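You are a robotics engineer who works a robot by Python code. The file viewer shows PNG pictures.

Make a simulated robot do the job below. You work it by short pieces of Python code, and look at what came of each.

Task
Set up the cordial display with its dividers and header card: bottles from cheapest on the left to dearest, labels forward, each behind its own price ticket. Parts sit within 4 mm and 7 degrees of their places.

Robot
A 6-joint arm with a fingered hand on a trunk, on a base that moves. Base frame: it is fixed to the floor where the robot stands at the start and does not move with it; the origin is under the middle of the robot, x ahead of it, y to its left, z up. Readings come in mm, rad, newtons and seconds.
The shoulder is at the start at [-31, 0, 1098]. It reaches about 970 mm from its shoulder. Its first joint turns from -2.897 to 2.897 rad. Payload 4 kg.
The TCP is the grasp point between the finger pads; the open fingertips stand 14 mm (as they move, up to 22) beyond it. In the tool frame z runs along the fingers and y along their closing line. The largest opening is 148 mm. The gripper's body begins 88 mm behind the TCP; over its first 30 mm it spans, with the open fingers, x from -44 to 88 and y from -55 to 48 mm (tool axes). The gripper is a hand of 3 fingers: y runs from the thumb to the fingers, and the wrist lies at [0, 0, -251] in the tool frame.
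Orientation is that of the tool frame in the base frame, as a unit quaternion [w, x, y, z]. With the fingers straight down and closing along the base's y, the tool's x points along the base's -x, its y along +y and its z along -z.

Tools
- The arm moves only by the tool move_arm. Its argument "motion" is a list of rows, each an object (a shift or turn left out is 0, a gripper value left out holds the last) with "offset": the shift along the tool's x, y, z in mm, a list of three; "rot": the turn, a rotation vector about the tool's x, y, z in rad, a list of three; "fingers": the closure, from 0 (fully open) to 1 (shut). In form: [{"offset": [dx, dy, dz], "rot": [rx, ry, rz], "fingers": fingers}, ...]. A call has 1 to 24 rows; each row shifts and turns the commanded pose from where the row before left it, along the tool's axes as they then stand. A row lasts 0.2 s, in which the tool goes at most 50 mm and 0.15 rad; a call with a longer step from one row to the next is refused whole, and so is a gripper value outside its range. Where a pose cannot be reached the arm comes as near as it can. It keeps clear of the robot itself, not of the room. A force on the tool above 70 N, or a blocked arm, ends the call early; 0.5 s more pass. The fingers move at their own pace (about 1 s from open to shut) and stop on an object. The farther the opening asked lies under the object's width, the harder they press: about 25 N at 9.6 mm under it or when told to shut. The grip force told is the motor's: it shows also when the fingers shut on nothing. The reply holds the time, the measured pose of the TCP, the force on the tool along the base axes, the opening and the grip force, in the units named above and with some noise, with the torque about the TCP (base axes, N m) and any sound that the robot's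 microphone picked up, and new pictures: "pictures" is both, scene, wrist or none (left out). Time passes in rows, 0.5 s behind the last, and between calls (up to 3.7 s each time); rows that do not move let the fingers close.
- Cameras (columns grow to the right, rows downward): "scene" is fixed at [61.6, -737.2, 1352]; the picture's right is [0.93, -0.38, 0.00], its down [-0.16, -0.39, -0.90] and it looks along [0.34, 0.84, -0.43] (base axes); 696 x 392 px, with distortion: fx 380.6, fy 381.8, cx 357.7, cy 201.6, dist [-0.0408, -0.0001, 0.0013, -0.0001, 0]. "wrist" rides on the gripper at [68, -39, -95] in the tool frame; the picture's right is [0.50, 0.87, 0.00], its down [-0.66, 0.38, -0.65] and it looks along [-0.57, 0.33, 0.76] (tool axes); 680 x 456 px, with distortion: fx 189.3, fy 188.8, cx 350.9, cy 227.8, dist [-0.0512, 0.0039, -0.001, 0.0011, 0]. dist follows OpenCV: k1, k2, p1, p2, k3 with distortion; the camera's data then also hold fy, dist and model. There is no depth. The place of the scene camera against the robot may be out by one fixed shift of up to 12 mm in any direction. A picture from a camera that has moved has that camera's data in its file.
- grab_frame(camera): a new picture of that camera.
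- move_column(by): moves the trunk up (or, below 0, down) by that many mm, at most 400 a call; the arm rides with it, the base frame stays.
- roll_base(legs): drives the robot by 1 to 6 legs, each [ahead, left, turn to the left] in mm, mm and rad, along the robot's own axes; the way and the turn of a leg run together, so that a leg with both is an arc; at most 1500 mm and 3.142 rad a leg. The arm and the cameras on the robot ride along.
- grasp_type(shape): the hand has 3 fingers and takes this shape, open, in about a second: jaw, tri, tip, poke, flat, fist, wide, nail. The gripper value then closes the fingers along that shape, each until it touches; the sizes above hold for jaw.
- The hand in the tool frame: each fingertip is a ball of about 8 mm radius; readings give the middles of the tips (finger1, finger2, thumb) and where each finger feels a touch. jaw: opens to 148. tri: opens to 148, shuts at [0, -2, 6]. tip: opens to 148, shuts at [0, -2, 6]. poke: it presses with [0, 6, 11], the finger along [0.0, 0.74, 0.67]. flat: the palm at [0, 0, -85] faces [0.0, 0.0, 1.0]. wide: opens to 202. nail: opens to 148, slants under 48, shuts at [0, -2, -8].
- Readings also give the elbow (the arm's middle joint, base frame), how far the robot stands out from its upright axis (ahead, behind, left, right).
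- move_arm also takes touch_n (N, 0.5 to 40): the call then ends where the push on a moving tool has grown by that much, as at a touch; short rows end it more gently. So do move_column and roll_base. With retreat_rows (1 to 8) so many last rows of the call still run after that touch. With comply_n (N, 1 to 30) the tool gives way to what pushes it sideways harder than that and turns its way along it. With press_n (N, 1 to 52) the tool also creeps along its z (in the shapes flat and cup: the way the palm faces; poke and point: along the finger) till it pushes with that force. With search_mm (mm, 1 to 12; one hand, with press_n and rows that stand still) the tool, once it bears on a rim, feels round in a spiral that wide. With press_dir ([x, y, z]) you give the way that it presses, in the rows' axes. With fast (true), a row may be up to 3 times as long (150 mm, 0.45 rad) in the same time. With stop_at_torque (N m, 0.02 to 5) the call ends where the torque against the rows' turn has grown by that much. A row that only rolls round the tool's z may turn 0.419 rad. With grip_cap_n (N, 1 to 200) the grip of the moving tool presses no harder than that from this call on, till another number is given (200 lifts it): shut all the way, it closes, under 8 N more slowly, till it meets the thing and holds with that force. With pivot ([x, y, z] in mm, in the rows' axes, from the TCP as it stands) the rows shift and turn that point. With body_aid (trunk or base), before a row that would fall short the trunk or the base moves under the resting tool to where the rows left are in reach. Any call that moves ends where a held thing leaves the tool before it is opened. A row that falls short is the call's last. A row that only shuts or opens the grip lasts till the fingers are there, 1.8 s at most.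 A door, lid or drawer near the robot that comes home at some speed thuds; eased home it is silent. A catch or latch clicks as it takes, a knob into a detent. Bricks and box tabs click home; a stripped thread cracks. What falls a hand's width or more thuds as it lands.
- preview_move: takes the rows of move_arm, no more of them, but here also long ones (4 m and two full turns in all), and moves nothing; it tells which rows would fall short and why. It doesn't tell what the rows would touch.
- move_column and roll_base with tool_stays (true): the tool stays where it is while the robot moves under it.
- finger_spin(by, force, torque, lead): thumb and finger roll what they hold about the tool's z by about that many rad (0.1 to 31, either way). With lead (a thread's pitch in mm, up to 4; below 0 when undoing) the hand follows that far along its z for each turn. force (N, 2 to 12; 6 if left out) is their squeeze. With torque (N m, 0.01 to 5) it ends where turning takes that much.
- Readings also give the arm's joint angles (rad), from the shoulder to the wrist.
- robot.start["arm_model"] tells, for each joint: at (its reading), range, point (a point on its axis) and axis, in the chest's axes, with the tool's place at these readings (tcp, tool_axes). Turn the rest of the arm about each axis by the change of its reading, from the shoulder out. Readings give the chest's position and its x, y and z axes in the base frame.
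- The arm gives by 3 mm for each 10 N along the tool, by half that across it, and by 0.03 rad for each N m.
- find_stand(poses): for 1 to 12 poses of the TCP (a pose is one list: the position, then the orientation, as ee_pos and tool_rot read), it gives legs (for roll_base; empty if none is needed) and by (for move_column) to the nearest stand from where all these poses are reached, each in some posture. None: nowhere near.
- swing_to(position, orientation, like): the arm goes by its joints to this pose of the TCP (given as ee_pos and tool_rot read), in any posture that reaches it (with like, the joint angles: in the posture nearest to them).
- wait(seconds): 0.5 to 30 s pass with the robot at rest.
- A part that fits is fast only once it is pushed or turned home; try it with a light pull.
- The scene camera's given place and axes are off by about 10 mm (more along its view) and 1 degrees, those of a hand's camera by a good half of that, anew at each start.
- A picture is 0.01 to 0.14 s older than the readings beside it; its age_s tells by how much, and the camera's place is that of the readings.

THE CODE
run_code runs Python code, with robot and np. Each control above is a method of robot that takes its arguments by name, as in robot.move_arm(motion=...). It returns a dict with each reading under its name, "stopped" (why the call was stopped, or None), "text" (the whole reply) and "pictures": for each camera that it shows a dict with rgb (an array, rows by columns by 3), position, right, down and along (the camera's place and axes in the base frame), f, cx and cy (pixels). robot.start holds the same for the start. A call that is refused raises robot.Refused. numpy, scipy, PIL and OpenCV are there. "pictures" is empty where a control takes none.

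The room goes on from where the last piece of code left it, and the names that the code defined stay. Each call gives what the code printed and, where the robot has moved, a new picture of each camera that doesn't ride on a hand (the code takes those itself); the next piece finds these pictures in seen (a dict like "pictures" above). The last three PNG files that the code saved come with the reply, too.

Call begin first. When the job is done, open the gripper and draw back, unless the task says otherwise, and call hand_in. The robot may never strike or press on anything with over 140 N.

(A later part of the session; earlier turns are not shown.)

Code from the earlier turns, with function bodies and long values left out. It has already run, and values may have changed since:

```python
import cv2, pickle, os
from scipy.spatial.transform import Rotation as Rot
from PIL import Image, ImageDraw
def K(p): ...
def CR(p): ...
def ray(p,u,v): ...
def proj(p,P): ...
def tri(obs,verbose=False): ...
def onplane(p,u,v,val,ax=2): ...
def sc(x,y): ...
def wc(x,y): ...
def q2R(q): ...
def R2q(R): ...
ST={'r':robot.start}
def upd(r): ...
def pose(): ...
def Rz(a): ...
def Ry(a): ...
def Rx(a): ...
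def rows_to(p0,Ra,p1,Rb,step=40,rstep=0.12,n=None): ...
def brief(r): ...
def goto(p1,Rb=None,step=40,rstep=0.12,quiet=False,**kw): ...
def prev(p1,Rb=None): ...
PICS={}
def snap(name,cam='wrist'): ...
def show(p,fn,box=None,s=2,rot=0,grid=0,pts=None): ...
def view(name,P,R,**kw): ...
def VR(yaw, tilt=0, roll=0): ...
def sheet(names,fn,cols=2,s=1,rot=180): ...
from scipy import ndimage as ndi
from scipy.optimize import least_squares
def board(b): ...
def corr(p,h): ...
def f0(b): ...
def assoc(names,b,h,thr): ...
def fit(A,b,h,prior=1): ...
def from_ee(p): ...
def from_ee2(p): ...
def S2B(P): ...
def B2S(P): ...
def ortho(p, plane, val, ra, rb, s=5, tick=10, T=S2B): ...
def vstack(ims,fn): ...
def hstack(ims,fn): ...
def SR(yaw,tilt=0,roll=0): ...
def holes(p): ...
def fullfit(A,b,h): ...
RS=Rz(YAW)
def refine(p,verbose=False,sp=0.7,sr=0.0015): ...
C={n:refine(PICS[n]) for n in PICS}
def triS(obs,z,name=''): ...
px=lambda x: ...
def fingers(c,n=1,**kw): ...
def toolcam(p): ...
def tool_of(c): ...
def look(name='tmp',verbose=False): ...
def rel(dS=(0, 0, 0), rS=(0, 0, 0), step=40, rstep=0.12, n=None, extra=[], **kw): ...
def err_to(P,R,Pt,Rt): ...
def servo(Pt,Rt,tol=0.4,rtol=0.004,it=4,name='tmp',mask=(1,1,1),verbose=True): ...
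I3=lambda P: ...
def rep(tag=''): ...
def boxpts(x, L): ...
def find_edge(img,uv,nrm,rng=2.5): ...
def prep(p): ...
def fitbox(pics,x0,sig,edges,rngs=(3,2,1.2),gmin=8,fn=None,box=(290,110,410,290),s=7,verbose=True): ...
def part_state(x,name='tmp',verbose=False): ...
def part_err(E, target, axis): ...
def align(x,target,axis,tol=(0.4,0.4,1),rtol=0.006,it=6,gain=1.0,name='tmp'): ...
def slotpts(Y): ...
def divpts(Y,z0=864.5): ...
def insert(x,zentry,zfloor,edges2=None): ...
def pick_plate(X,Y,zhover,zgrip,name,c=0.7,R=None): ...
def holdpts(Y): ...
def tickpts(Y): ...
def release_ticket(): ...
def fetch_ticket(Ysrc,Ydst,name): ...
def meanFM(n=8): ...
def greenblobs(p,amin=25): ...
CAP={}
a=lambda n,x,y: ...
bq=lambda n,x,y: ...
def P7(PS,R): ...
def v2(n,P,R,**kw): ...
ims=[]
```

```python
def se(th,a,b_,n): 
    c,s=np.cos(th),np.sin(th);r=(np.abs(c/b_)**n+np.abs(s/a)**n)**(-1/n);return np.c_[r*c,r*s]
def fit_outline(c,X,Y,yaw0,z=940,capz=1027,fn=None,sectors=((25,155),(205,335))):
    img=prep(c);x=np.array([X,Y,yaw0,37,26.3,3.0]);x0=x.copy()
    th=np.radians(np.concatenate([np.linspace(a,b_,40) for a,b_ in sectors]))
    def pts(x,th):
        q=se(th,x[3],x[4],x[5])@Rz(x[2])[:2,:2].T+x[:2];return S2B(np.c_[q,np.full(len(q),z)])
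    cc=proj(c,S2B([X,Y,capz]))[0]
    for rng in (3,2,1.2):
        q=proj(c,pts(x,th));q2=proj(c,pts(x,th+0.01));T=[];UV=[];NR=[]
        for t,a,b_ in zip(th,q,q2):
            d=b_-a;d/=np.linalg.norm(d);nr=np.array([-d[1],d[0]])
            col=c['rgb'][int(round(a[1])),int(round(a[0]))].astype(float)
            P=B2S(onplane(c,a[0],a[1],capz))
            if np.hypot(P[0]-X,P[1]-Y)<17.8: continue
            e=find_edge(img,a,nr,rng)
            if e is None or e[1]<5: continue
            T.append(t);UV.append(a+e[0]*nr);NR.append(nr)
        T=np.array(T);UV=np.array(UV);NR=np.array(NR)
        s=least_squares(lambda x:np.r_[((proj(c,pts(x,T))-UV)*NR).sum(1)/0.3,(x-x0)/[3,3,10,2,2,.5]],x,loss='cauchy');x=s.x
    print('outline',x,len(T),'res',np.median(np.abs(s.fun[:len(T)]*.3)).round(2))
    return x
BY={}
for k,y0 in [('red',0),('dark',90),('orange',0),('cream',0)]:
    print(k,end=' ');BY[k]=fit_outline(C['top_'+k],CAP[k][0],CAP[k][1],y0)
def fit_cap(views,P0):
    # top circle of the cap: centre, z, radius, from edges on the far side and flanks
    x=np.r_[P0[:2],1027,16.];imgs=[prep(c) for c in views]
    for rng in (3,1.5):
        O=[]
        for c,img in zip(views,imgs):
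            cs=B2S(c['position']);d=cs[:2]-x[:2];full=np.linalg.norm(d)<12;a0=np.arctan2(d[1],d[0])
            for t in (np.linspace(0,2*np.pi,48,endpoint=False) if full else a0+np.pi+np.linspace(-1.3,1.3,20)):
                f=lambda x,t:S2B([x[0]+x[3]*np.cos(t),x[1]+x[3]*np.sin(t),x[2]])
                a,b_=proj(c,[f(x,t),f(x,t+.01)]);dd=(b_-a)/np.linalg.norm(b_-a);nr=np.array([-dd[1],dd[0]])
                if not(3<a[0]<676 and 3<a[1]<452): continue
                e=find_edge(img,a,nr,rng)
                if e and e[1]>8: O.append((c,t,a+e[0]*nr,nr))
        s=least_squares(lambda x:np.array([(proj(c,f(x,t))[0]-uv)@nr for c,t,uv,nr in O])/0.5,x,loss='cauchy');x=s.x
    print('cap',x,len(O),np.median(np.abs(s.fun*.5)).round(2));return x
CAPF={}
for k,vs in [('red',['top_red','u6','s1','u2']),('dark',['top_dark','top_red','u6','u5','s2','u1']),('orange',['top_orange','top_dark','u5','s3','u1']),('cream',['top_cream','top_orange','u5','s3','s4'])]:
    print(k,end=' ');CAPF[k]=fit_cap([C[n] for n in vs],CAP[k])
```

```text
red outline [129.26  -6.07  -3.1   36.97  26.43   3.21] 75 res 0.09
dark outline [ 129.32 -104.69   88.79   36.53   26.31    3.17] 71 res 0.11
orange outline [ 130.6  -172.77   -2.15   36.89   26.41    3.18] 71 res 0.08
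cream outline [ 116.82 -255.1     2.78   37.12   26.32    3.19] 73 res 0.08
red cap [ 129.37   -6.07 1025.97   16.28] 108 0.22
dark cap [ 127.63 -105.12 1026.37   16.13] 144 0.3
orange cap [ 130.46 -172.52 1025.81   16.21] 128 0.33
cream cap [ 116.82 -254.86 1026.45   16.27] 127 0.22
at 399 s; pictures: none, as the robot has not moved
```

```python
r=upd(robot.grasp_type(shape='tri'));print(r['shape'],r['fingertips'])
def est(n='tmp'):
    P,Rr=look(n);return 0.6*B2S(P)+0.4*B2S(ST['r']['ee_pos']),Rr
def hover(Pt,R,name='tmp',tol=0.9,it=2):
    goto(S2B(Pt),R,quiet=True,step=25)
    for i in range(it):
        P,Rr=est(name);e=np.array(Pt)-P;er=RS.T@Rot.from_matrix(R@Rr.T).as_rotvec();print(' hover',P,np.degrees(er))
        if np.abs(e).max()<tol: return P
        rel(e*(0.8 if i==0 else 0.55),er*0.7,extra=[{}])
    P,Rr=est(name);print(' hover',P);return P
def grip_bottle(k,yawview):
    X,Y=CAPF[k][:2];R=SR(yawview)
    goto(S2B([X,Y,1085]),R,quiet=True)
    fingers(0.66)
    P=hover([X,Y,1050],R,'bh_'+k)
    r=rel((0,0,1023-P[2]),step=6,touch_n=4)
    if r['stopped']: return False
    P,_=est('bo_'+k);print(P)
    r=fingers(1.0);r=upd(robot.wait(seconds=0.8));print(brief(r),r.get('mean force'),r.get('touch'),r['fingertips'])
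    P,Rr=est('bg_'+k);print('grip at',P)
    ims=[]
    for n in ['bo_'+k,'bg_'+k]:
        show(PICS[n],'t.png',box=(260,90,440,290),s=4,rot=180);ims.append(Image.open('t.png').copy())
    hstack(ims,'t.png')
    return True
goto(S2B([117,-300,1090]),SR(-130),quiet=True)
ok=grip_bottle('cream',-180+2.8)
```

```text
tri [[70.8, 41.6, 5.1], [-72.0, 41.2, 6.3], [0.2, -83.1, 5.4]]
0.66 gap 49.8 grip 0.0 [[28.6, 15.8, 6.3], [-27.3, 16.6, 6.0], [0.1, -32.7, 6.2]] None
 hover [ 117.22 -254.47 1050.42] [-0.09  0.05 -0.1 ]
[ 117.63 -254.86 1024.08]
1.0 gap 27.0 grip 17.9 [[17.5, 11.0, 5.0], [-18.4, 11.7, 5.2], [0.9, -20.0, 6.3]] None
pos [654.4, -107.5, 1023.3] q [-0.001, 0.951, -0.311, 0.001] F [-0.3, 0.6, 0.3] M [0.01, -0.02, 0.0] gap 26.9 grip 17.7 stop None J [0.257, 0.721, 0.0, 1.232, 0.026, 1.108, 1.78] [-0.29, 0.77, 0.15] [[14.2, 8.0, 5.3], [-14.9, 8.6, 5.6], [0.5, -15.0, 5.4]] [[17.5, 11.0, 5.0], [-18.4, 11.7, 5.2], [0.9, -20.0, 6.3]]
grip at [ 117.65 -254.54 1023.92]
at 411 s; pictures: scene, t.png
```

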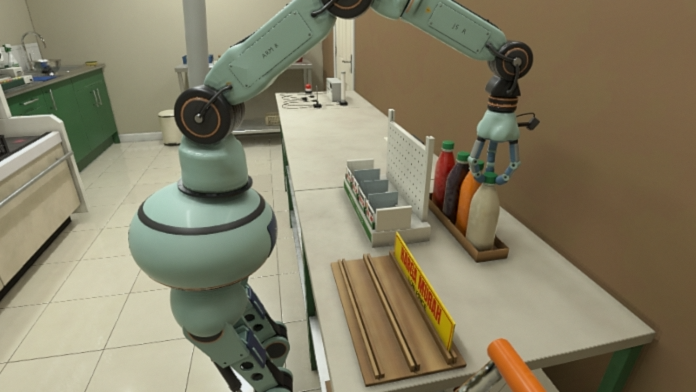

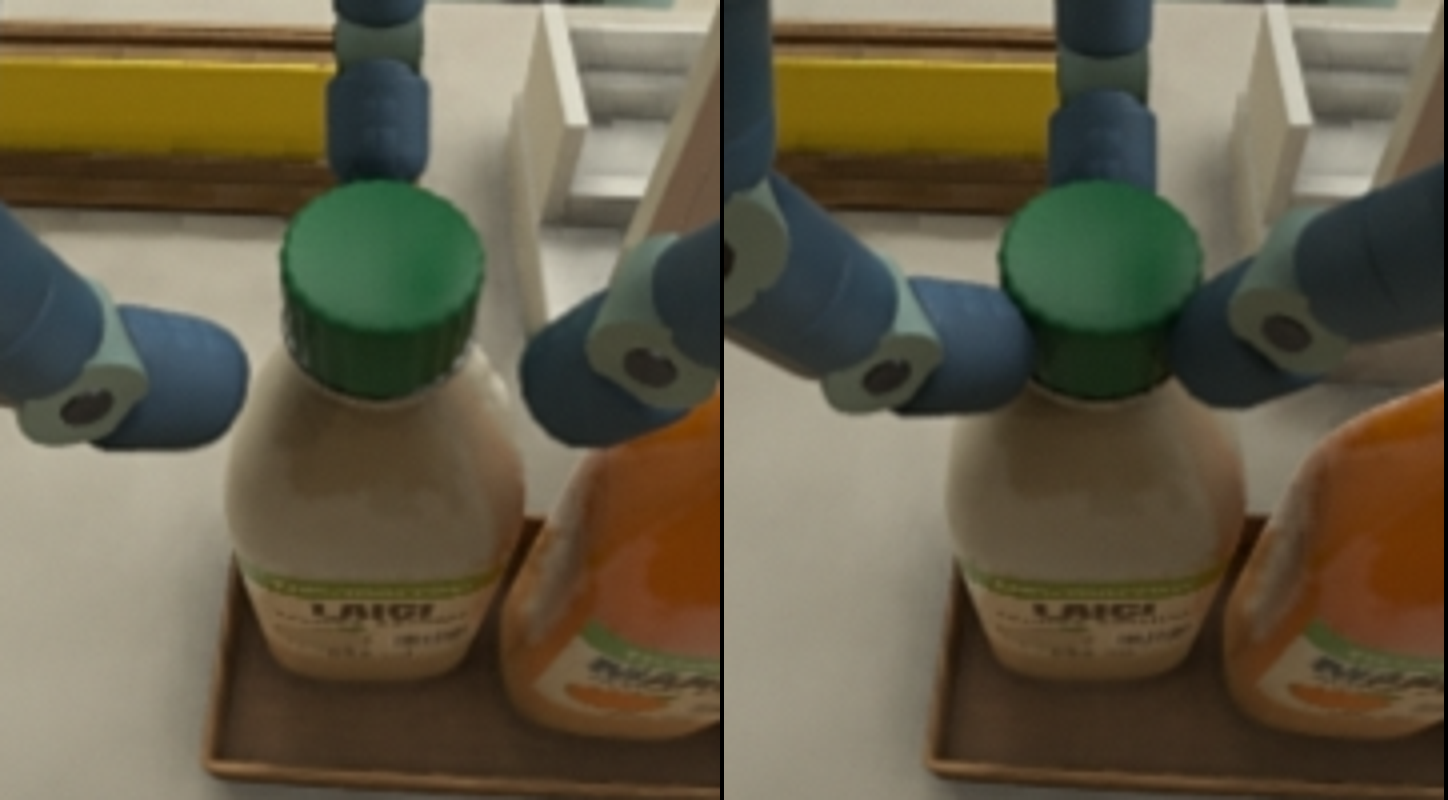

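```python
r=rel((0,0,10),step=2);r=upd(robot.wait(seconds=1.5));print(brief(r),r.get('mean force'),r.get('touch'))
print(est('bl_cream')[0])
def cmp(names,fn='t.png',box=(260,90,440,290),s=4):
    ims=[]
    for n in names:
        show(PICS[n],fn,box=box,s=s,rot=180);ims.append(Image.open(fn).copy())
    hstack(ims,fn)
cmp(['bg_cream','bl_cream'])
```

```text
pos [655.0, -104.7, 1032.8] q [-0.001, 0.951, -0.311, 0.001] F [0.4, 0.2, -6.1] M [-0.02, -0.03, 0.0] gap 27.4 grip 24.9 stop None J [0.257, 0.71, 0.0, 1.218, 0.026, 1.131, 1.78] [-0.12, 0.06, -6.34] [[14.3, 9.0, 4.9], [-15.3, 8.9, 5.0], [0.1, -13.6, 5.3]]
[ 117.52 -252.75 1033.62]
at 413 s; pictures: scene, t.png
```

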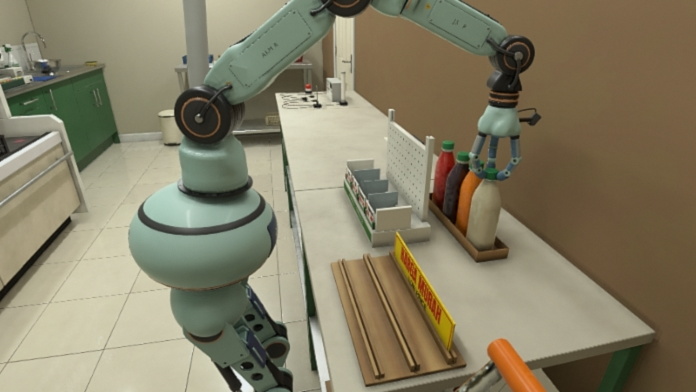

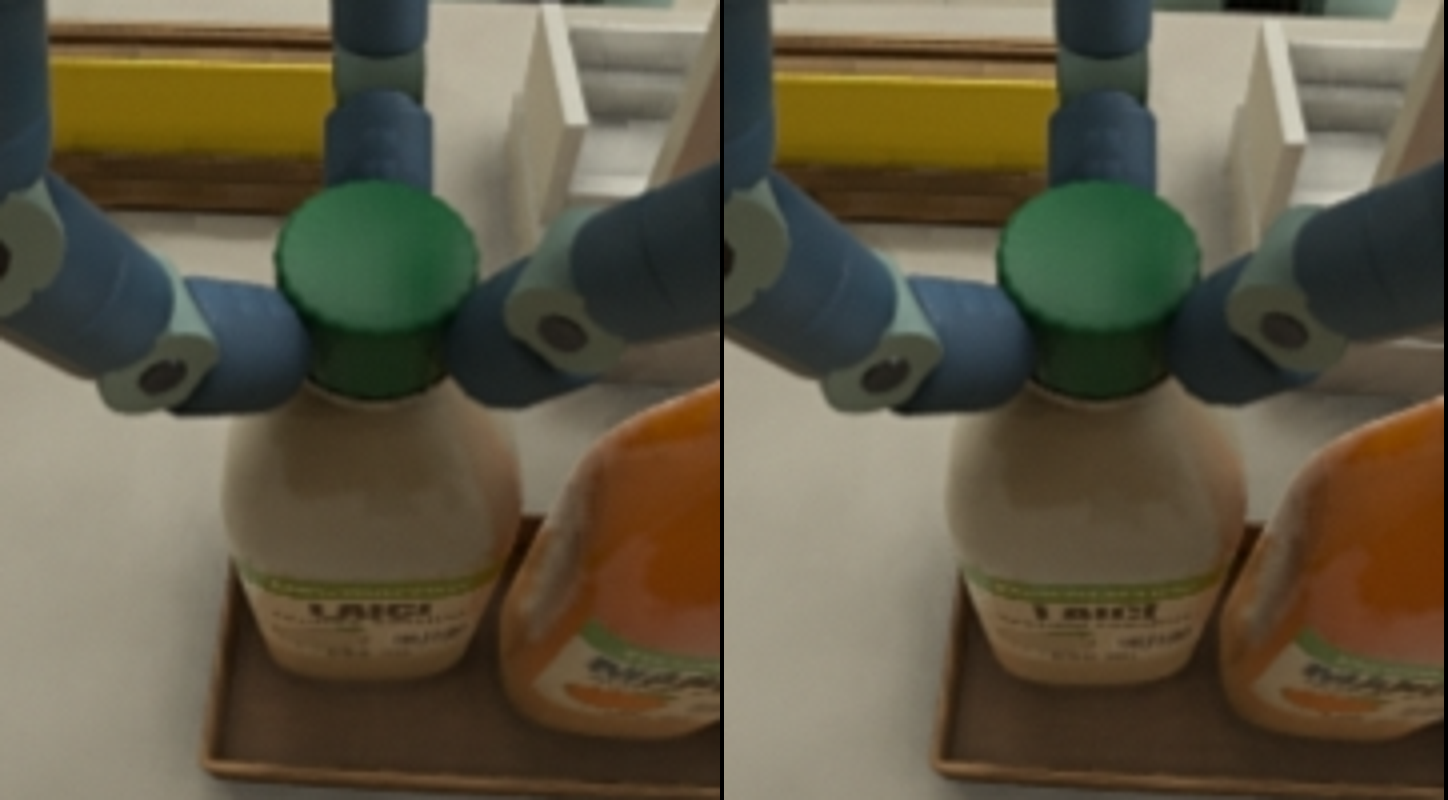

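```python
def path(wps,step=15,rstep=0.07,**kw):
    # waypoints (P_S,R), run as a continuous list of rows from the current pose
    p0,Ra=pose();rows=[]
    for P,R in wps:
        p1=S2B(P);rows+=rows_to(p0,Ra,p1,R,step,rstep);p0,Ra=p1,R
    for i in range(0,len(rows),24):
        r=upd(robot.move_arm(motion=rows[i:i+24],**kw))
        if r['stopped']: print('STOP',r['stopped']);return False
        if 'short' in r['text']: print(r['text']);return False
    print(brief(r));return True
r=rel((0,-1,60),step=8);print(brief(r))
ok=path([([117,-262,1150],SR(-177.2)),([70,-290,1150],SR(-140)),([0,-290,1150],SR(-70)),([-100,-260,1150],SR(0))])
look('bm_cream',True)
if ok: ok=path([([-95,132,1150],SR(0)),([-84,132,1140],SR(0))])
r=upd(robot.wait(seconds=1));P,R=look('bp_cream',True);print(B2S(P),r.get('mean force'))
cmp(['bl_cream','bm_cream','bp_cream'],s=3)
```

```text
pos [655.1, -107.3, 1094.8] q [0.0, 0.951, -0.311, 0.001] F [-0.6, 0.1, -6.1] M [-0.02, 0.0, -0.01] gap 27.4 grip 25.2 stop None J [0.26, 0.661, 0.0, 1.133, 0.024, 1.265, 1.78]
pos [436.6, -78.7, 1149.7] q [-0.004, 0.337, 0.941, 0.0] F [-0.3, 0.5, -5.8] M [0.0, -0.04, -0.01] gap 27.3 grip 24.7 stop None J [0.415, 0.072, 0.0, 1.901, 0.037, 1.101, -1.471]
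board 61 [ 0.41  0.83 -0.32] [ 0.02  0.02 -0.  ] rms 0.109
pos [516.1, 307.9, 1143.2] q [0.0, 0.332, 0.943, 0.003] F [-0.7, -0.5, -6.0] M [0.0, -0.01, 0.02] gap 27.2 grip 24.8 stop None J [-0.548, 0.199, 0.0, 1.758, -0.045, 1.11, -0.482]
board 42 [-0.1   0.5  -0.34] [ 0.1   0.11 -0.02] rms 0.238
[ -83.28  133.58 1143.08] [0.26, 0.0, -6.39]
at 434 s; pictures: scene, t.png
```

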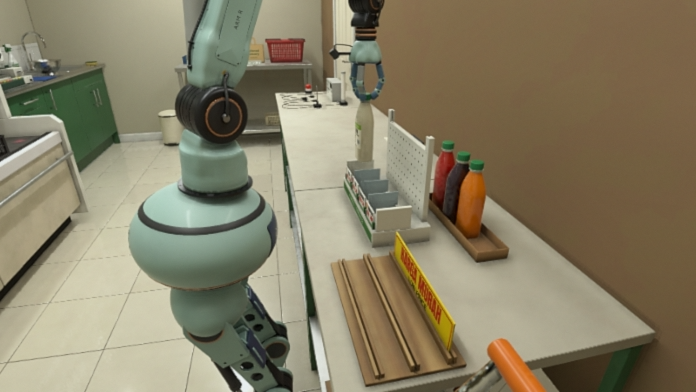

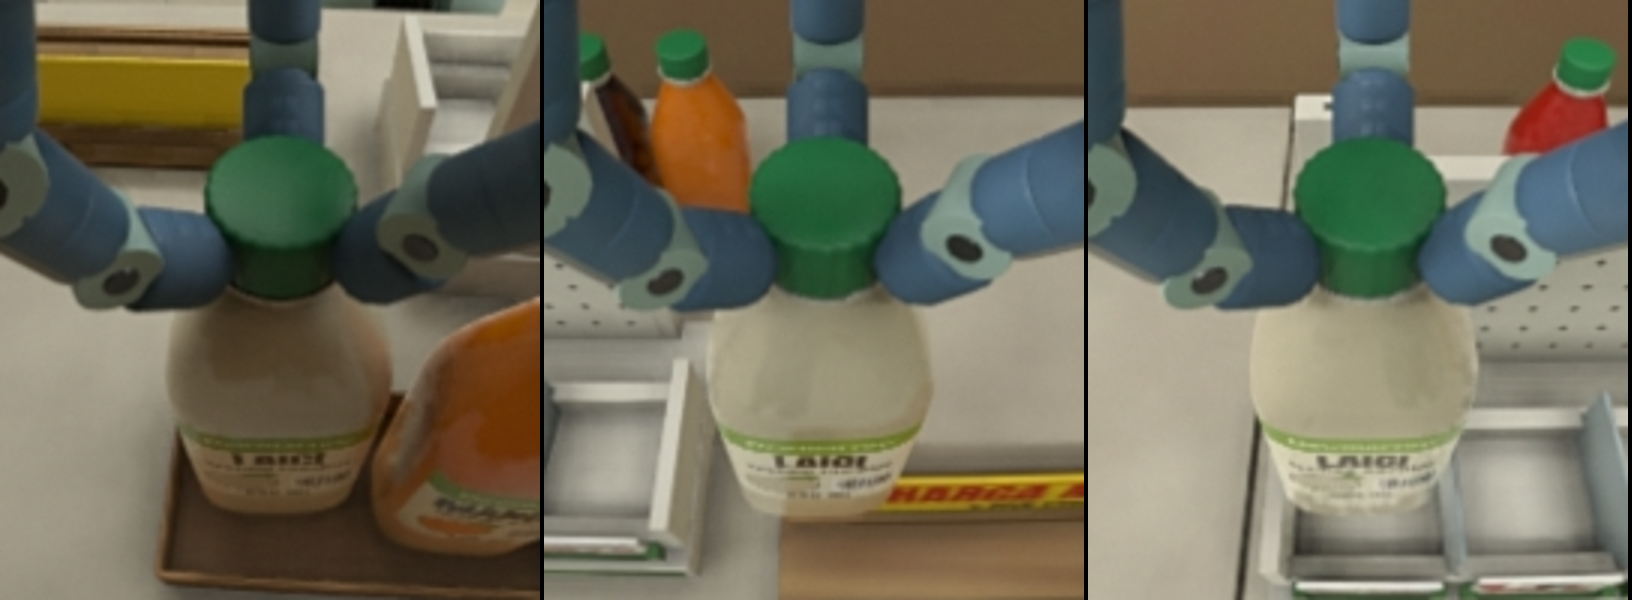

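```python
TH=lambda P:P@VR(0)
def band(p):
    # green label band in the hand-level frame: returns left end, right end, mid line fit on plane z=-105
    im=np.array(ortho(toolcam(p),'z',-105,(45,-45),(-45,0),s=6,tick=1000,T=TH)).astype(float)
    g=(im[...,1]-im[...,2])/(im.sum(2)+30)-0.8*np.clip((im[...,0]-im[...,1])/(im.sum(2)+30),0,None)
    Ys=45-np.arange(im.shape[1])/6;Xs=-np.arange(im.shape[0])/6
    out=[]
    for j in range(im.shape[1]):
        if abs(Ys[j])>24: continue
        col=g[:,j];m=(Xs<-18)&(Xs>-36);i=np.argmax(np.where(m,col,-9));w=np.clip(col[max(i-15,0):i+16]-col[i]*0.6,0,None)
        out.append((Ys[j],(w*Xs[max(i-15,0):i+16]).sum()/w.sum()))
    out=np.array(out);pf=np.polyfit(out[:,0],out[:,1],2)
    return pf[2],np.degrees(-pf[1]),pf[0]
def foot(names,fn='t.png'):
    vstack([ortho(toolcam(PICS[n]),'z',-197,(60,-60),(-45,5),s=7,tick=5,T=TH) for n in names],fn)
for n in ['bo_cream','bg_cream','bl_cream','bm_cream','bp_cream']: print(n,np.round(band(PICS[n]),3))
foot(['bg_cream','bm_cream','bp_cream'])
for n in ['bg_cream','bp_cream']:
    P,R=tool_of(C[n]);print(n,B2S(P),RS.T@R[:,2])
```

```text
bo_cream [-19.78   0.27   0.  ]
bg_cream [-19.76   0.72   0.  ]
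bl_cream [-20.92   1.2    0.  ]
bm_cream [-20.95   1.47   0.  ]
bp_cream [-20.55   0.66   0.  ]
bg_cream [ 117.43 -253.81 1024.33] [ 0.  0. -1.]
bp_cream [ -83.28  133.58 1143.08] [ 0.  0. -1.]
at 434 s; pictures: t.png
```

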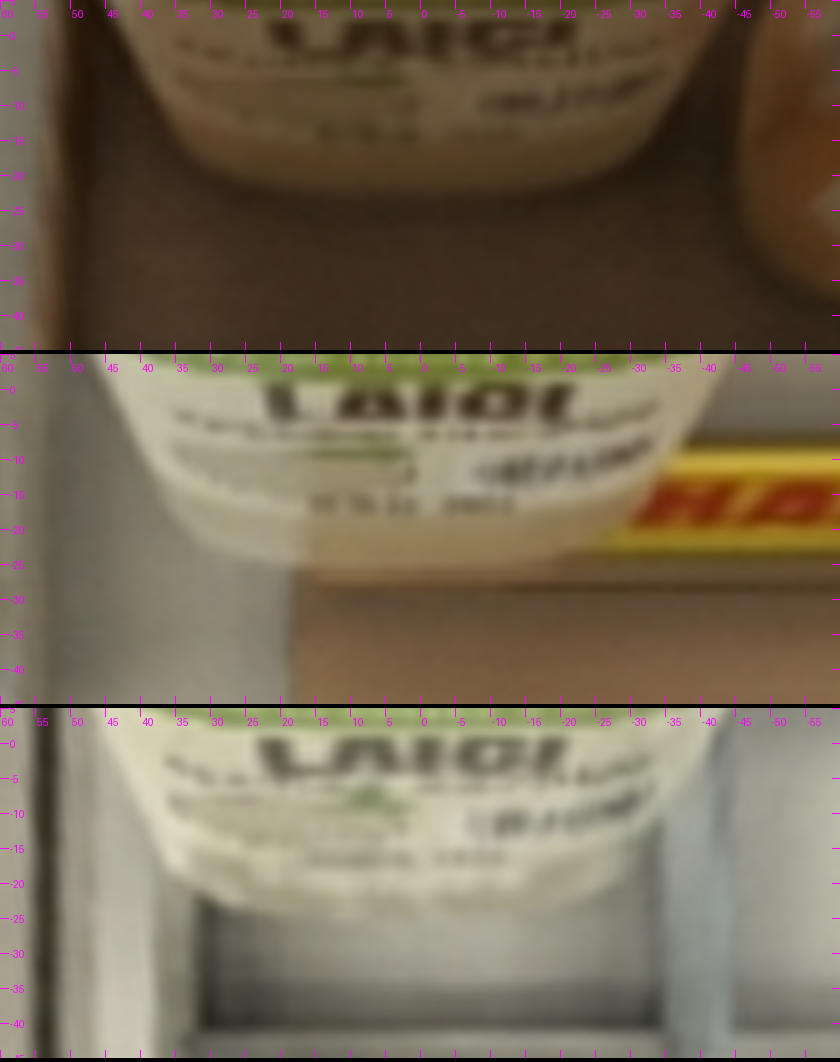

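```python
def lower_bottle(X,Y,k,yaw=0):
    R=SR(yaw)
    servo([X,Y,1130],R,tol=0.9,rtol=0.006,it=2)
    r=rel((0,0,-35),step=4,touch_n=4)
    if r['stopped']: print(brief(r));return False
    servo([X,Y,1093],R,tol=0.8,rtol=0.006,it=2,mask=(0.7,0.7,0),name='bq_'+k)
    P,_=tool_of(C['bq_'+k])
    r=rel((0,0,1068-B2S(P)[2]),step=3,touch_n=4)
    if r['stopped']: print(brief(r));return False
    servo([X,Y,1068],R,tol=0.8,rtol=0.006,it=1,mask=(0.6,0.6,0),name='bq_'+k)
    r=rel((0,0,-12),step=1,touch_n=5);print(brief(r))
    r=upd(robot.wait(seconds=0.8));P,_=look('bd_'+k,True);print(B2S(P),r.get('mean force'),r['moment'])
    return True
ok=lower_bottle(-83.2,130.3,'cream')
cmp(['bq_cream','bd_cream'],box=(250,70,450,290),s=3.5)
```

```text
servo 0 [ -83.38  133.61 1143.26] err [  0.18  -3.31 -13.26] [-0.25  0.12 -0.1 ] F [0.3, -0.2, -6.1]
 servo 1 [ -82.7   130.47 1129.12] err [-0.5  -0.17  0.88] [-0.23  0.22 -0.09] F [-0.5, 0.0, -6.6]
 servo 0 [ -83.5   129.39 1094.09] err [ 0.21  0.64 -0.  ] [-0.25  0.11 -0.09] F [0.5, -0.5, -5.6]
 servo 0 [ -82.76  130.21 1068.57] err [-0.27  0.06 -0.  ] [-0.27  0.11 -0.13] F [0.0, 0.0, -6.1]
STOP stopped in row 5: the force on the tool changed by as much as was asked; the commanded pose now lies on the row's line, as far along as the tool got
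pos [516.2, 304.1, 1065.5] q [0.001, 0.332, 0.943, 0.002] F [0.6, 0.0, -4.9] M [-0.03, -0.01, 0.01] gap 27.3 grip 25.1 stop stopped in row 5: the force on the tool changed by as much as was asked; the commanded pose now lies on the row's line, as far along as the tool got J [-0.534, 0.284, 0.0, 1.876, -0.049, 0.904, -0.485]
board 38 [-0.14  0.02  0.28] [ 0.11  0.08 -0.01] rms 0.161
[ -83.91  130.4  1066.49] [-0.19, -0.02, -5.72] [-0.04, -0.01, -0.02]
at 442 s; pictures: scene, t.png
```

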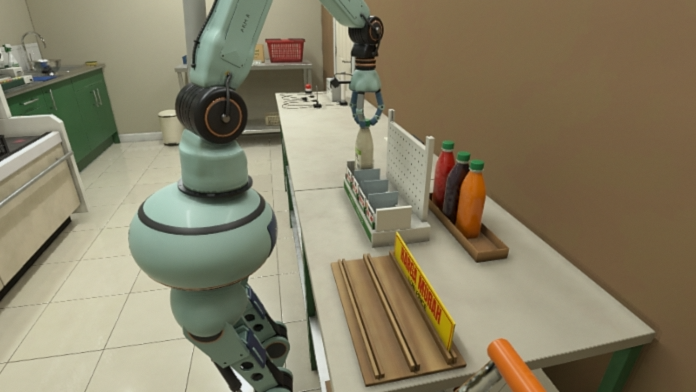

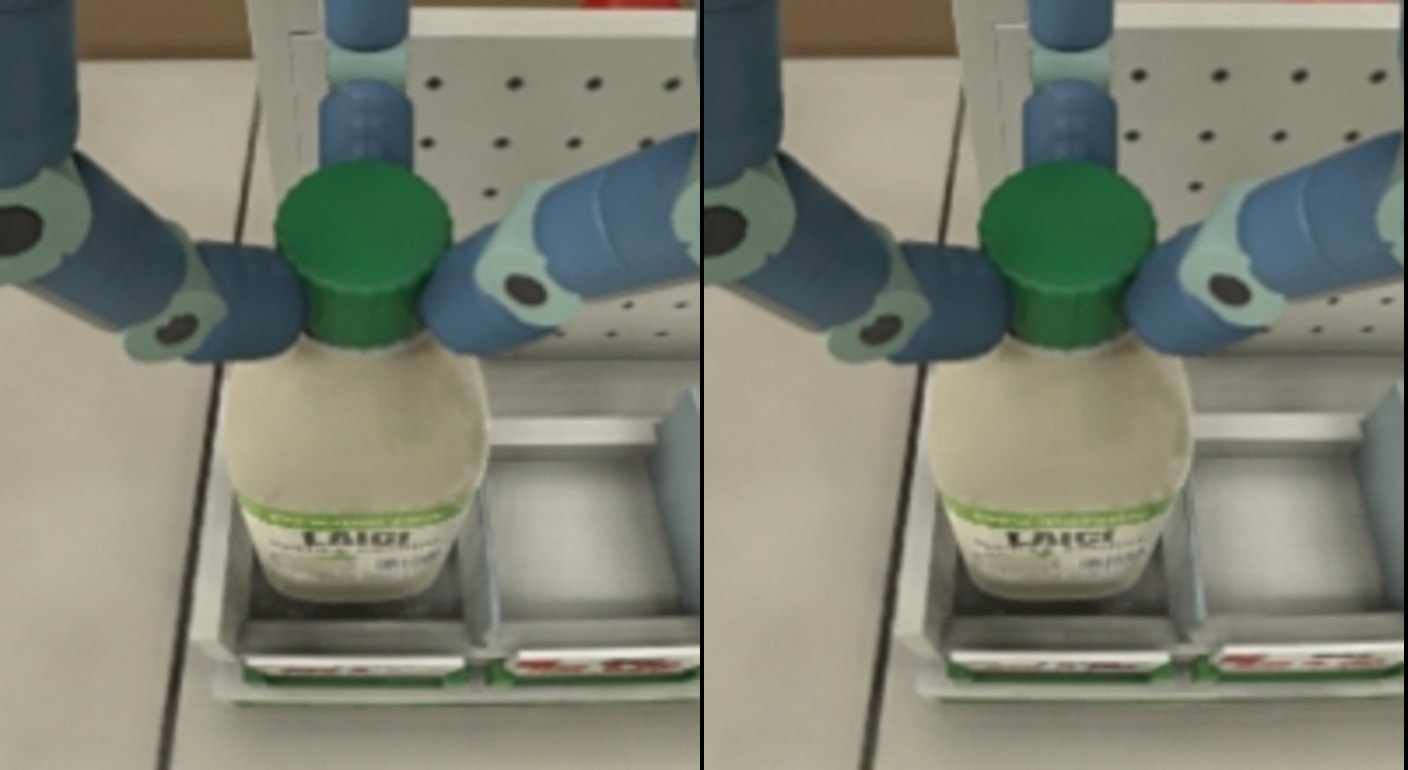

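```python
def set_down(k):
    for i in range(5):
        r=upd(robot.wait(seconds=0.5));F=r.get('mean force',r['force'])
        print(' F',F,r['moment'])
        if F[2]>-2.0: break
        rel((0,0,-0.8))
    r=fingers(0.68);r=upd(robot.wait(seconds=0.8));print(r.get('touch'),r.get('mean force'))
    look('br_'+k)
    r=rel((0,0,35),step=6,touch_n=4);print(brief(r))
set_down('cream')
def top_check(k,Y,X=-84,z=1135):
    v2('chk_'+k,[X+78,Y-4,z],SR(0))
    return fit_outline(C['chk_'+k],X,Y,0,z=940+41,capz=1067.5)
goto(S2B([-84,130,1135]),SR(0),quiet=True)
o=top_check('cream',132)
ortho(C['chk_cream'],'z',981,(187,77),(-139,-29),s=6).save('t.png')
```

```text
F [0.01, 0.01, -6.3] [-0.03, 0.0, -0.01]
 F [-0.02, 0.29, -3.11] [0.03, -0.03, 0.0]
 F [0.21, 0.59, -0.47] [-0.02, -0.01, 0.03]
0.68 gap 48.2 grip 0.0 [[27.6, 15.9, 5.9], [-26.5, 16.2, 6.3], [0.3, -31.7, 6.1]] None
None [-0.21, 0.06, 0.05]
pos [515.1, 303.6, 1100.2] q [0.001, 0.332, 0.943, -0.001] F [-0.1, -0.4, -0.5] M [0.01, -0.02, -0.04] gap 47.9 grip 0.0 stop None J [-0.539, 0.241, 0.0, 1.831, -0.054, 0.998, -0.482]
chk_cream pos [591.7, 290.6, 1134.5] q [0.0, 0.332, 0.943, 0.0] F [0.1, -0.2, -0.2] M [-0.01, 0.05, -0.01] gap 47.9 grip 0.0 stop None J [-0.463, 0.377, 0.0, 1.51, -0.044, 1.182, -0.569]
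board 74 [ 0.05 -0.06  0.91] [ 0.12  0.07 -0.04] rms 0.213
outline [-83.39 134.52   0.68  37.06  26.08   3.23] 71 res 0.11
at 451 s; pictures: scene, t.png
```

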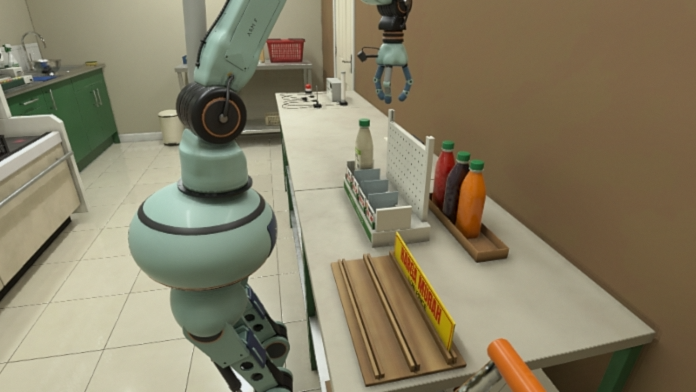

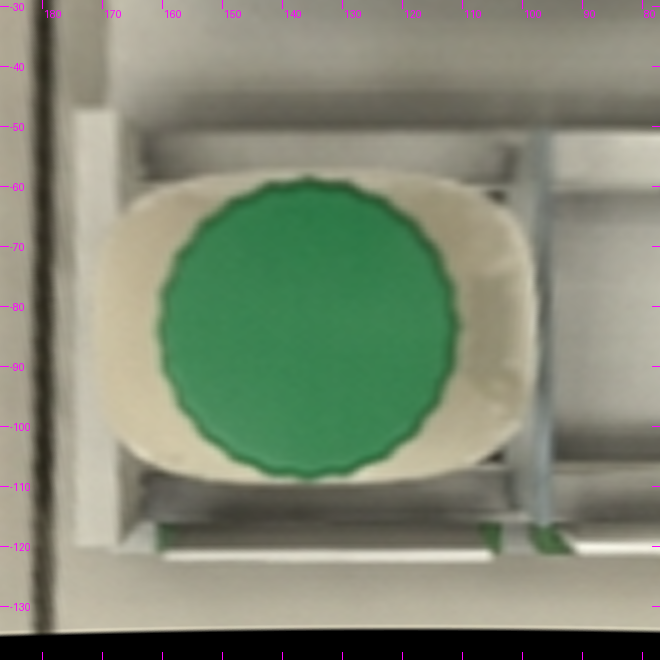

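```python
def bandc(p):
    im=np.array(ortho(toolcam(p),'z',-105,(48,-48),(-40,5),s=6,tick=1000,T=TH)).astype(float)
    g=(np.minimum(im[...,1]-im[...,2],3*(im[...,1]-im[...,0])+12))/(im.sum(2)+30)
    Ys=48-np.arange(im.shape[1])/6;Xs=5-np.arange(im.shape[0])/6
    g[(Xs>-2)|(Xs<-30)]=0;g[:10]=0
    m=g>0.45*np.percentile(g[:,200:380].max(0),50)
    lab,n=ndi.label(ndi.binary_closing(m,iterations=4));i=1+np.argmax(ndi.sum(m,lab,range(1,n+1)));m=lab==i
    cols=np.where(m.any(0))[0];xs=np.array([Xs[m[:,j]].mean() for j in cols]);ys=Ys[cols]
    yc=(ys.max()+ys.min())/2;k=np.abs(ys-yc)<26;pf=np.polyfit(ys[k]-yc,xs[k],2)
    return np.array([pf[2],yc,np.degrees(-pf[1]),ys.max()-ys.min()])
for n in ['bo_cream','bg_cream','bl_cream','bm_cream','bp_cream','bq_cream','bd_cream','br_cream']:
    P,R=tool_of(C[n]);bc=bandc(PICS[n]);Rh=R@VR(0).T
    print(n,bc,'TCP',B2S(P),'band S',B2S(P+Rh@np.array([bc[0],bc[1],-105])))
print(fit_cap([C['chk_cream'],C['br_cream']],[-83.4,134]) if False else '')
```

```text
bo_cream [-16.16  29.   -18.56   6.  ] TCP [ 117.43 -254.14 1024.47] band S [ 135.19 -282.05  919.44]
bg_cream [-16.47  30.42 -27.6    5.5 ] TCP [ 117.43 -253.81 1024.33] band S [ 135.61 -283.11  919.3 ]
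bl_cream [-19.98   5.25   1.09  22.17] TCP [ 117.11 -252.74 1034.17] band S [ 137.48 -256.7   929.19]
bm_cream [-21.44   3.25  -0.11  65.17] TCP [ -99.78 -260.7  1149.95] band S [-121.91 -257.01 1045.11]
bp_cream [-21.02   3.58  -0.59  68.83] TCP [ -83.28  133.58 1143.08] band S [-104.02  137.57 1038.04]
bq_cream [-21.52   2.25   0.98  66.17] TCP [ -82.76  130.21 1068.57] band S [-104.08  132.9   963.54]
bd_cream [-21.07   2.17   1.04  68.33] TCP [ -83.91  130.4  1066.49] band S [-104.71  133.03  961.44]
br_cream [-21.55   3.75   0.61  67.17] TCP [ -84.03  130.29 1066.68] band S [-105.42  134.59  961.67]
at 451 s; pictures: none, as the robot has not moved
```

```python
def capc(p):
    tc=toolcam(p);img=prep(p);x=np.array([0,0,2.5])
    f=lambda x,t:TH(np.array([[x[0]+16.2*np.cos(t),x[1]+16.2*np.sin(t),x[2]]]))
    for rng in (5,2,1.5):
        O=[]
        for t in np.linspace(0,2*np.pi,60,endpoint=False):
            a=proj(tc,f(x,t))[0];b_=proj(tc,f(x,t+.01))[0];dd=(b_-a)/np.linalg.norm(b_-a);nr=np.array([-dd[1],dd[0]])
            if abs(t-np.pi)<1.2 and rng>2: continue
            e=find_edge(img,a,nr,rng)
            if e and e[1]>5: O.append((t,a+e[0]*nr,nr))
        s=least_squares(lambda x:np.r_[np.array([(proj(tc,f(x,t))[0]-uv)@nr for t,uv,nr in O])/0.5,(x[2]-2.5)/1.5],x,loss='cauchy');x=s.x
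    return x
def bottle_state(name='tmp',new=True):
    if new: look(name)
    P,R=tool_of(C[name]);Rh=R@VR(0).T
    cp=capc(PICS[name]);bc=bandc(PICS[name])
    capS=B2S(P+Rh@cp);bS=B2S(P+Rh@np.array([bc[0]+22.0,bc[1],-105]))
    foot=capS+(bS-capS)*203/(capS[2]-bS[2])
    yaw=np.degrees(Rot.from_matrix(RS.T@Rh).as_rotvec()[2])+bc[2]-0.3
    print('  cap',capS,'foot',foot,'yaw',round(yaw,1),'bandw',round(bc[3],1),'inhand',cp,bc[:3])
    return capS,foot,yaw,B2S(P)
for n in ['bq_cream','bd_cream','br_cream']: bottle_state(n,False)
P=hover([-83.6,134.2,1095],SR(0))
r=rel((0,0,1064.7-P[2]),step=6,touch_n=4)
bottle_state()
r=fingers(1.0);r=upd(robot.wait(seconds=0.8));print(r.get('touch'),r.get('mean force'))
bottle_state()
r=rel((0,0,6),step=2);r=upd(robot.wait(seconds=0.8));print(r.get('mean force'))
bottle_state()
```

```text
cap [ -80.94  131.3  1069.38] foot [-83.14 134.46 866.38] yaw 0.8 bandw 66.2 inhand [1.82 1.09 0.81] [-21.52   2.25   0.98]
  cap [ -82.18  131.5  1067.33] foot [-83.19 134.54 864.33] yaw 0.9 bandw 68.3 inhand [1.73 1.1  0.83] [-21.07   2.17   1.04]
  cap [ -82.8   134.52 1066.98] foot [-83.99 134.78 863.98] yaw 0.5 bandw 67.2 inhand [1.24 4.22 0.27] [-21.55   3.75   0.61]
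 hover [ -81.01  136.37 1095.81] [ 0.11  0.29 -0.19]
 hover [ -82.94  134.36 1094.43] [-0.06 -0.28  0.35]
  cap [ -82.97  134.52 1067.3 ] foot [-82.82 135.15 864.3 ] yaw -0.2 bandw 68.3 inhand [-0.73 -0.05  1.65] [-21.94   0.33   0.41]
1.0 gap 27.6 grip 24.3 [[19.2, 11.0, 4.2], [-18.6, 10.7, 5.5], [-0.1, -20.9, 6.0]] None
[[14.9, 8.6, 5.0], [-13.2, 8.3, 5.3], [-0.3, -15.9, 5.0]] [-0.16, -0.83, 0.01]
  cap [ -83.27  134.52 1067.65] foot [-82.34 133.95 864.65] yaw 0.3 bandw 67.5 inhand [-0.73  0.46  2.98] [-21.58   0.08   0.99]
[-0.02, 0.11, -6.23]
  cap [ -83.97  135.1  1071.48] foot [-81.72 134.61 868.48] yaw 0.5 bandw 67.2 inhand [-0.93  0.51  2.72] [-21.13   0.25   1.1 ]
at 458 s; pictures: scene
```

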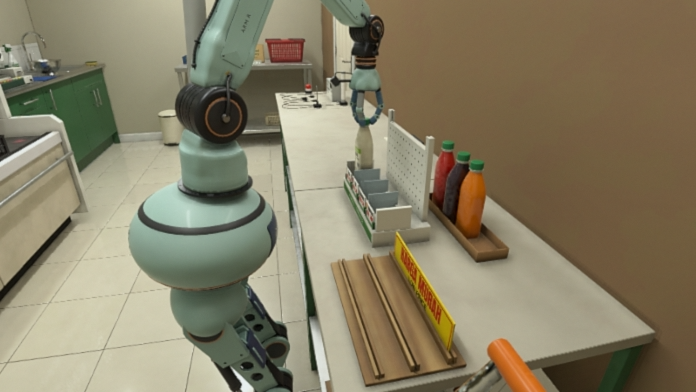

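```python
def centre_foot(X,Y,tol=0.8,it=4,fix_tilt=True):
    for i in range(it+1):
        cp,ft,yaw,P=bottle_state()
        e=np.array([X-ft[0],Y-ft[1],0])
        ax=(cp-ft)/np.linalg.norm(cp-ft);er=np.cross(ax,[0,0,1.]);er[2]=-np.radians(yaw)
        if (np.abs(e).max()<tol and np.abs(er[:2]).max()<0.015 and abs(yaw)<1.5) or i==it: return cp,ft
        er[:2]=np.where(np.abs(er[:2])>0.009,er[:2]*0.7,0) if fix_tilt else 0
        er[2]=er[2] if abs(yaw)>1.0 else 0
        d=e*(0.65 if np.abs(e).max()<2 else 0.9)-np.cross(er,ft-P)
        rel(d,er,step=3,rstep=0.02,extra=[{},{}])
cp,ft=centre_foot(-83.9,132.1)
r=rel((0,0,-8),step=1,touch_n=5)
bottle_state()
set_down('cream')
bottle_state('br_cream',False)
goto(S2B([-84,130,1135]),SR(0),quiet=True)
o=top_check('cream',132)
```

```text
cap [ -83.96  135.07 1071.39] foot [-81.69 134.9  868.39] yaw 0.4 bandw 67.8 inhand [-0.94  0.5   2.69] [-21.17   0.42   1.05]
  cap [ -84.21  132.76 1071.28] foot [-81.87 132.41 868.28] yaw 0.2 bandw 66.7 inhand [-0.84  0.53  2.6 ] [-20.98   0.33   0.8 ]
  cap [ -84.01  131.67 1071.32] foot [-83.59 130.83 868.32] yaw 0.7 bandw 67.2 inhand [-0.97  0.51  2.7 ] [-21.19  -0.08   1.38]
  cap [ -83.99  131.73 1071.22] foot [-83.14 131.78 868.22] yaw 0.3 bandw 67.5 inhand [-0.98  0.5   2.7 ] [-21.01   0.42   1.  ]
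STOP stopped in row 8: the force on the tool changed by as much as was asked; the commanded pose now lies on the row's line, as far along as the tool got
  cap [ -84.78  132.44 1067.68] foot [-83.7  132.13 864.68] yaw 0.6 bandw 68.0 inhand [-1.06  0.5   3.18] [-20.91   0.17   1.3 ]
 F [0.24, 0.74, 0.78] [0.04, 0.02, -0.01]
0.68 gap 49.1 grip 0.1 [[28.6, 15.8, 6.3], [-26.7, 16.0, 5.7], [0.3, -32.0, 6.4]] None
None [0.12, 0.03, -0.06]
pos [514.2, 306.4, 1098.1] q [-0.007, 0.337, 0.942, 0.0] F [0.4, -1.3, 0.6] M [-0.03, 0.02, 0.02] gap 48.8 grip 0.0 stop None J [-0.539, 0.251, 0.0, 1.82, -0.04, 1.011, -0.48]
  cap [ -84.67  132.49 1067.57] foot [-84.03 132.49 864.57] yaw 0.4 bandw 68.0 inhand [-0.86  0.7   3.09] [-20.89   0.5    1.05]
chk_cream pos [593.0, 291.2, 1137.0] q [0.0, 0.337, 0.942, 0.0] F [0.3, 0.6, 0.4] M [-0.02, 0.0, -0.03] gap 48.8 grip 0.1 stop None J [-0.461, 0.375, 0.0, 1.508, -0.042, 1.185, -0.564]
board 65 [ 0.13 -0.43  0.59] [-0.06 -0.01 -0.04] rms 0.205
outline [-84.85 132.43   1.08  36.9   26.     3.26] 78 res 0.12
at 469 s; pictures: scene
```

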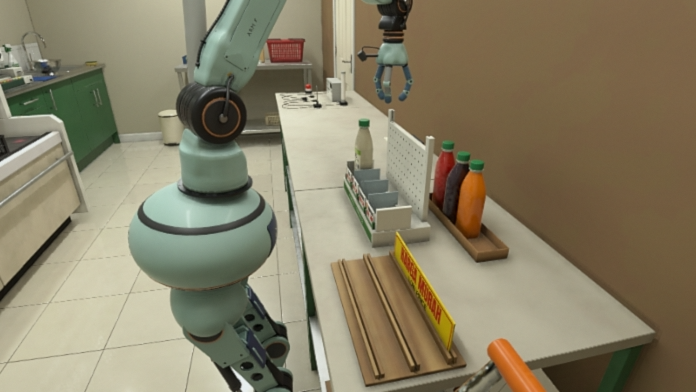

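```python
ok=path([([-10,60,1160],SR(-20)),([60,-120,1150],SR(-100)),([130,-172,1120],SR(-182))],step=35,rstep=0.12)
ok=grip_bottle('orange',-180-2.15)
```

```text
pos [678.9, -27.0, 1117.1] q [-0.002, 0.937, -0.35, 0.0] F [-0.8, -0.3, -0.7] M [0.0, 0.02, 0.0] gap 48.8 grip 0.0 stop None J [0.124, 0.634, 0.0, 1.11, 0.014, 1.314, 2.004]
0.66 gap 50.5 grip 0.0 [[28.6, 15.8, 6.3], [-27.6, 15.3, 5.7], [0.1, -32.7, 6.0]] None
 hover [ 131.43 -172.97 1050.57] [-0.2 -0.   0.3]
 hover [ 129.89 -172.17 1050.39] [ 0.31 -0.02 -0.27]
[ 129.88 -171.74 1024.4 ]
1.0 gap 29.9 grip 17.6 [[17.0, 9.5, 5.8], [-18.6, 10.2, 5.5], [-0.1, -22.0, 5.0]] None
pos [680.1, -26.9, 1024.1] q [0.003, 0.937, -0.35, 0.0] F [0.7, 0.1, -0.8] M [0.01, 0.0, 0.02] gap 29.6 grip 18.0 stop None J [0.119, 0.714, 0.0, 1.243, 0.005, 1.103, 2.011] [-0.08, -0.02, -0.06] [[12.8, 6.8, 4.6], [-15.0, 8.5, 4.6], [-0.1, -17.5, 5.2]] [[17.0, 9.5, 5.8], [-17.3, 11.0, 4.1], [-0.1, -22.0, 5.0]]
grip at [ 129.95 -171.72 1024.15]
at 481 s; pictures: scene, t.png
```

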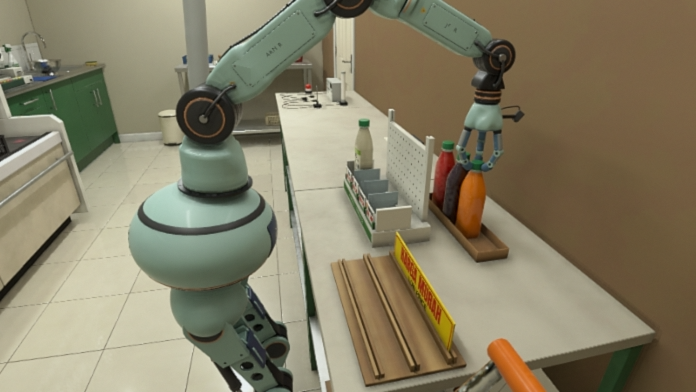

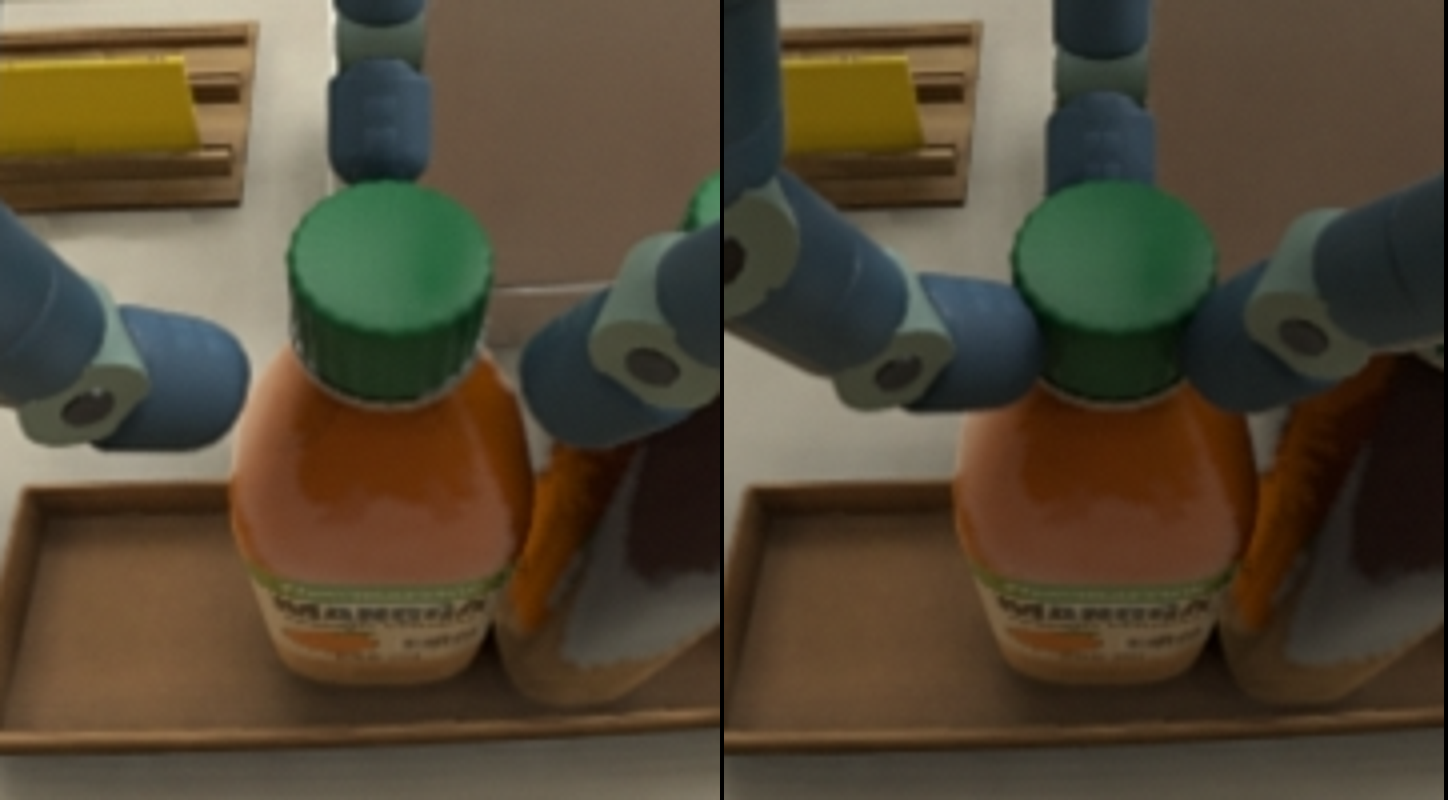

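```python
r=rel((0,-2,10),step=2);r=upd(robot.wait(seconds=0.8));print(r.get('mean force'),r['grasp_force'],r.get('touch'))
assert r['mean force'][2]<-5
r=rel((0,-25,50),step=7);print(brief(r))
ok=path([([125,-230,1150],SR(-182)),([70,-285,1150],SR(-140)),([0,-285,1150],SR(-70)),([-95,-255,1150],SR(0)),([-86,-132,1150],SR(0)),([-84,-132,1140],SR(0))])
r=upd(robot.wait(seconds=1));print(r.get('mean force'))
bottle_state('bp_orange')
cmp(['bg_orange','bp_orange'],s=3.5)
```

```text
[-0.02, -0.01, -6.43] 25.1 [[13.0, 7.5, 5.0], [-15.3, 7.8, 5.6], [0.1, -16.9, 4.5]]
pos [676.3, -54.2, 1083.2] q [0.003, 0.937, -0.35, 0.0] F [-0.7, -0.3, -7.0] M [0.02, -0.03, 0.02] gap 29.4 grip 24.5 stop None J [0.164, 0.67, 0.0, 1.145, 0.009, 1.244, 1.965]
pos [473.3, 45.9, 1139.3] q [-0.001, 0.335, 0.942, 0.0] F [0.1, 0.9, -5.8] M [0.03, -0.02, 0.02] gap 29.4 grip 24.9 stop None J [0.084, 0.037, 0.0, 1.97, 0.01, 1.049, -1.129]
[0.07, -0.15, -6.66]
  cap [ -82.65 -133.96 1141.31] foot [ -83.15 -129.34  938.31] yaw -1.9 bandw 63.8 inhand [ 0.47 -1.66  1.68] [-22.33   0.58  -1.33]
at 500 s; pictures: scene, t.png
```

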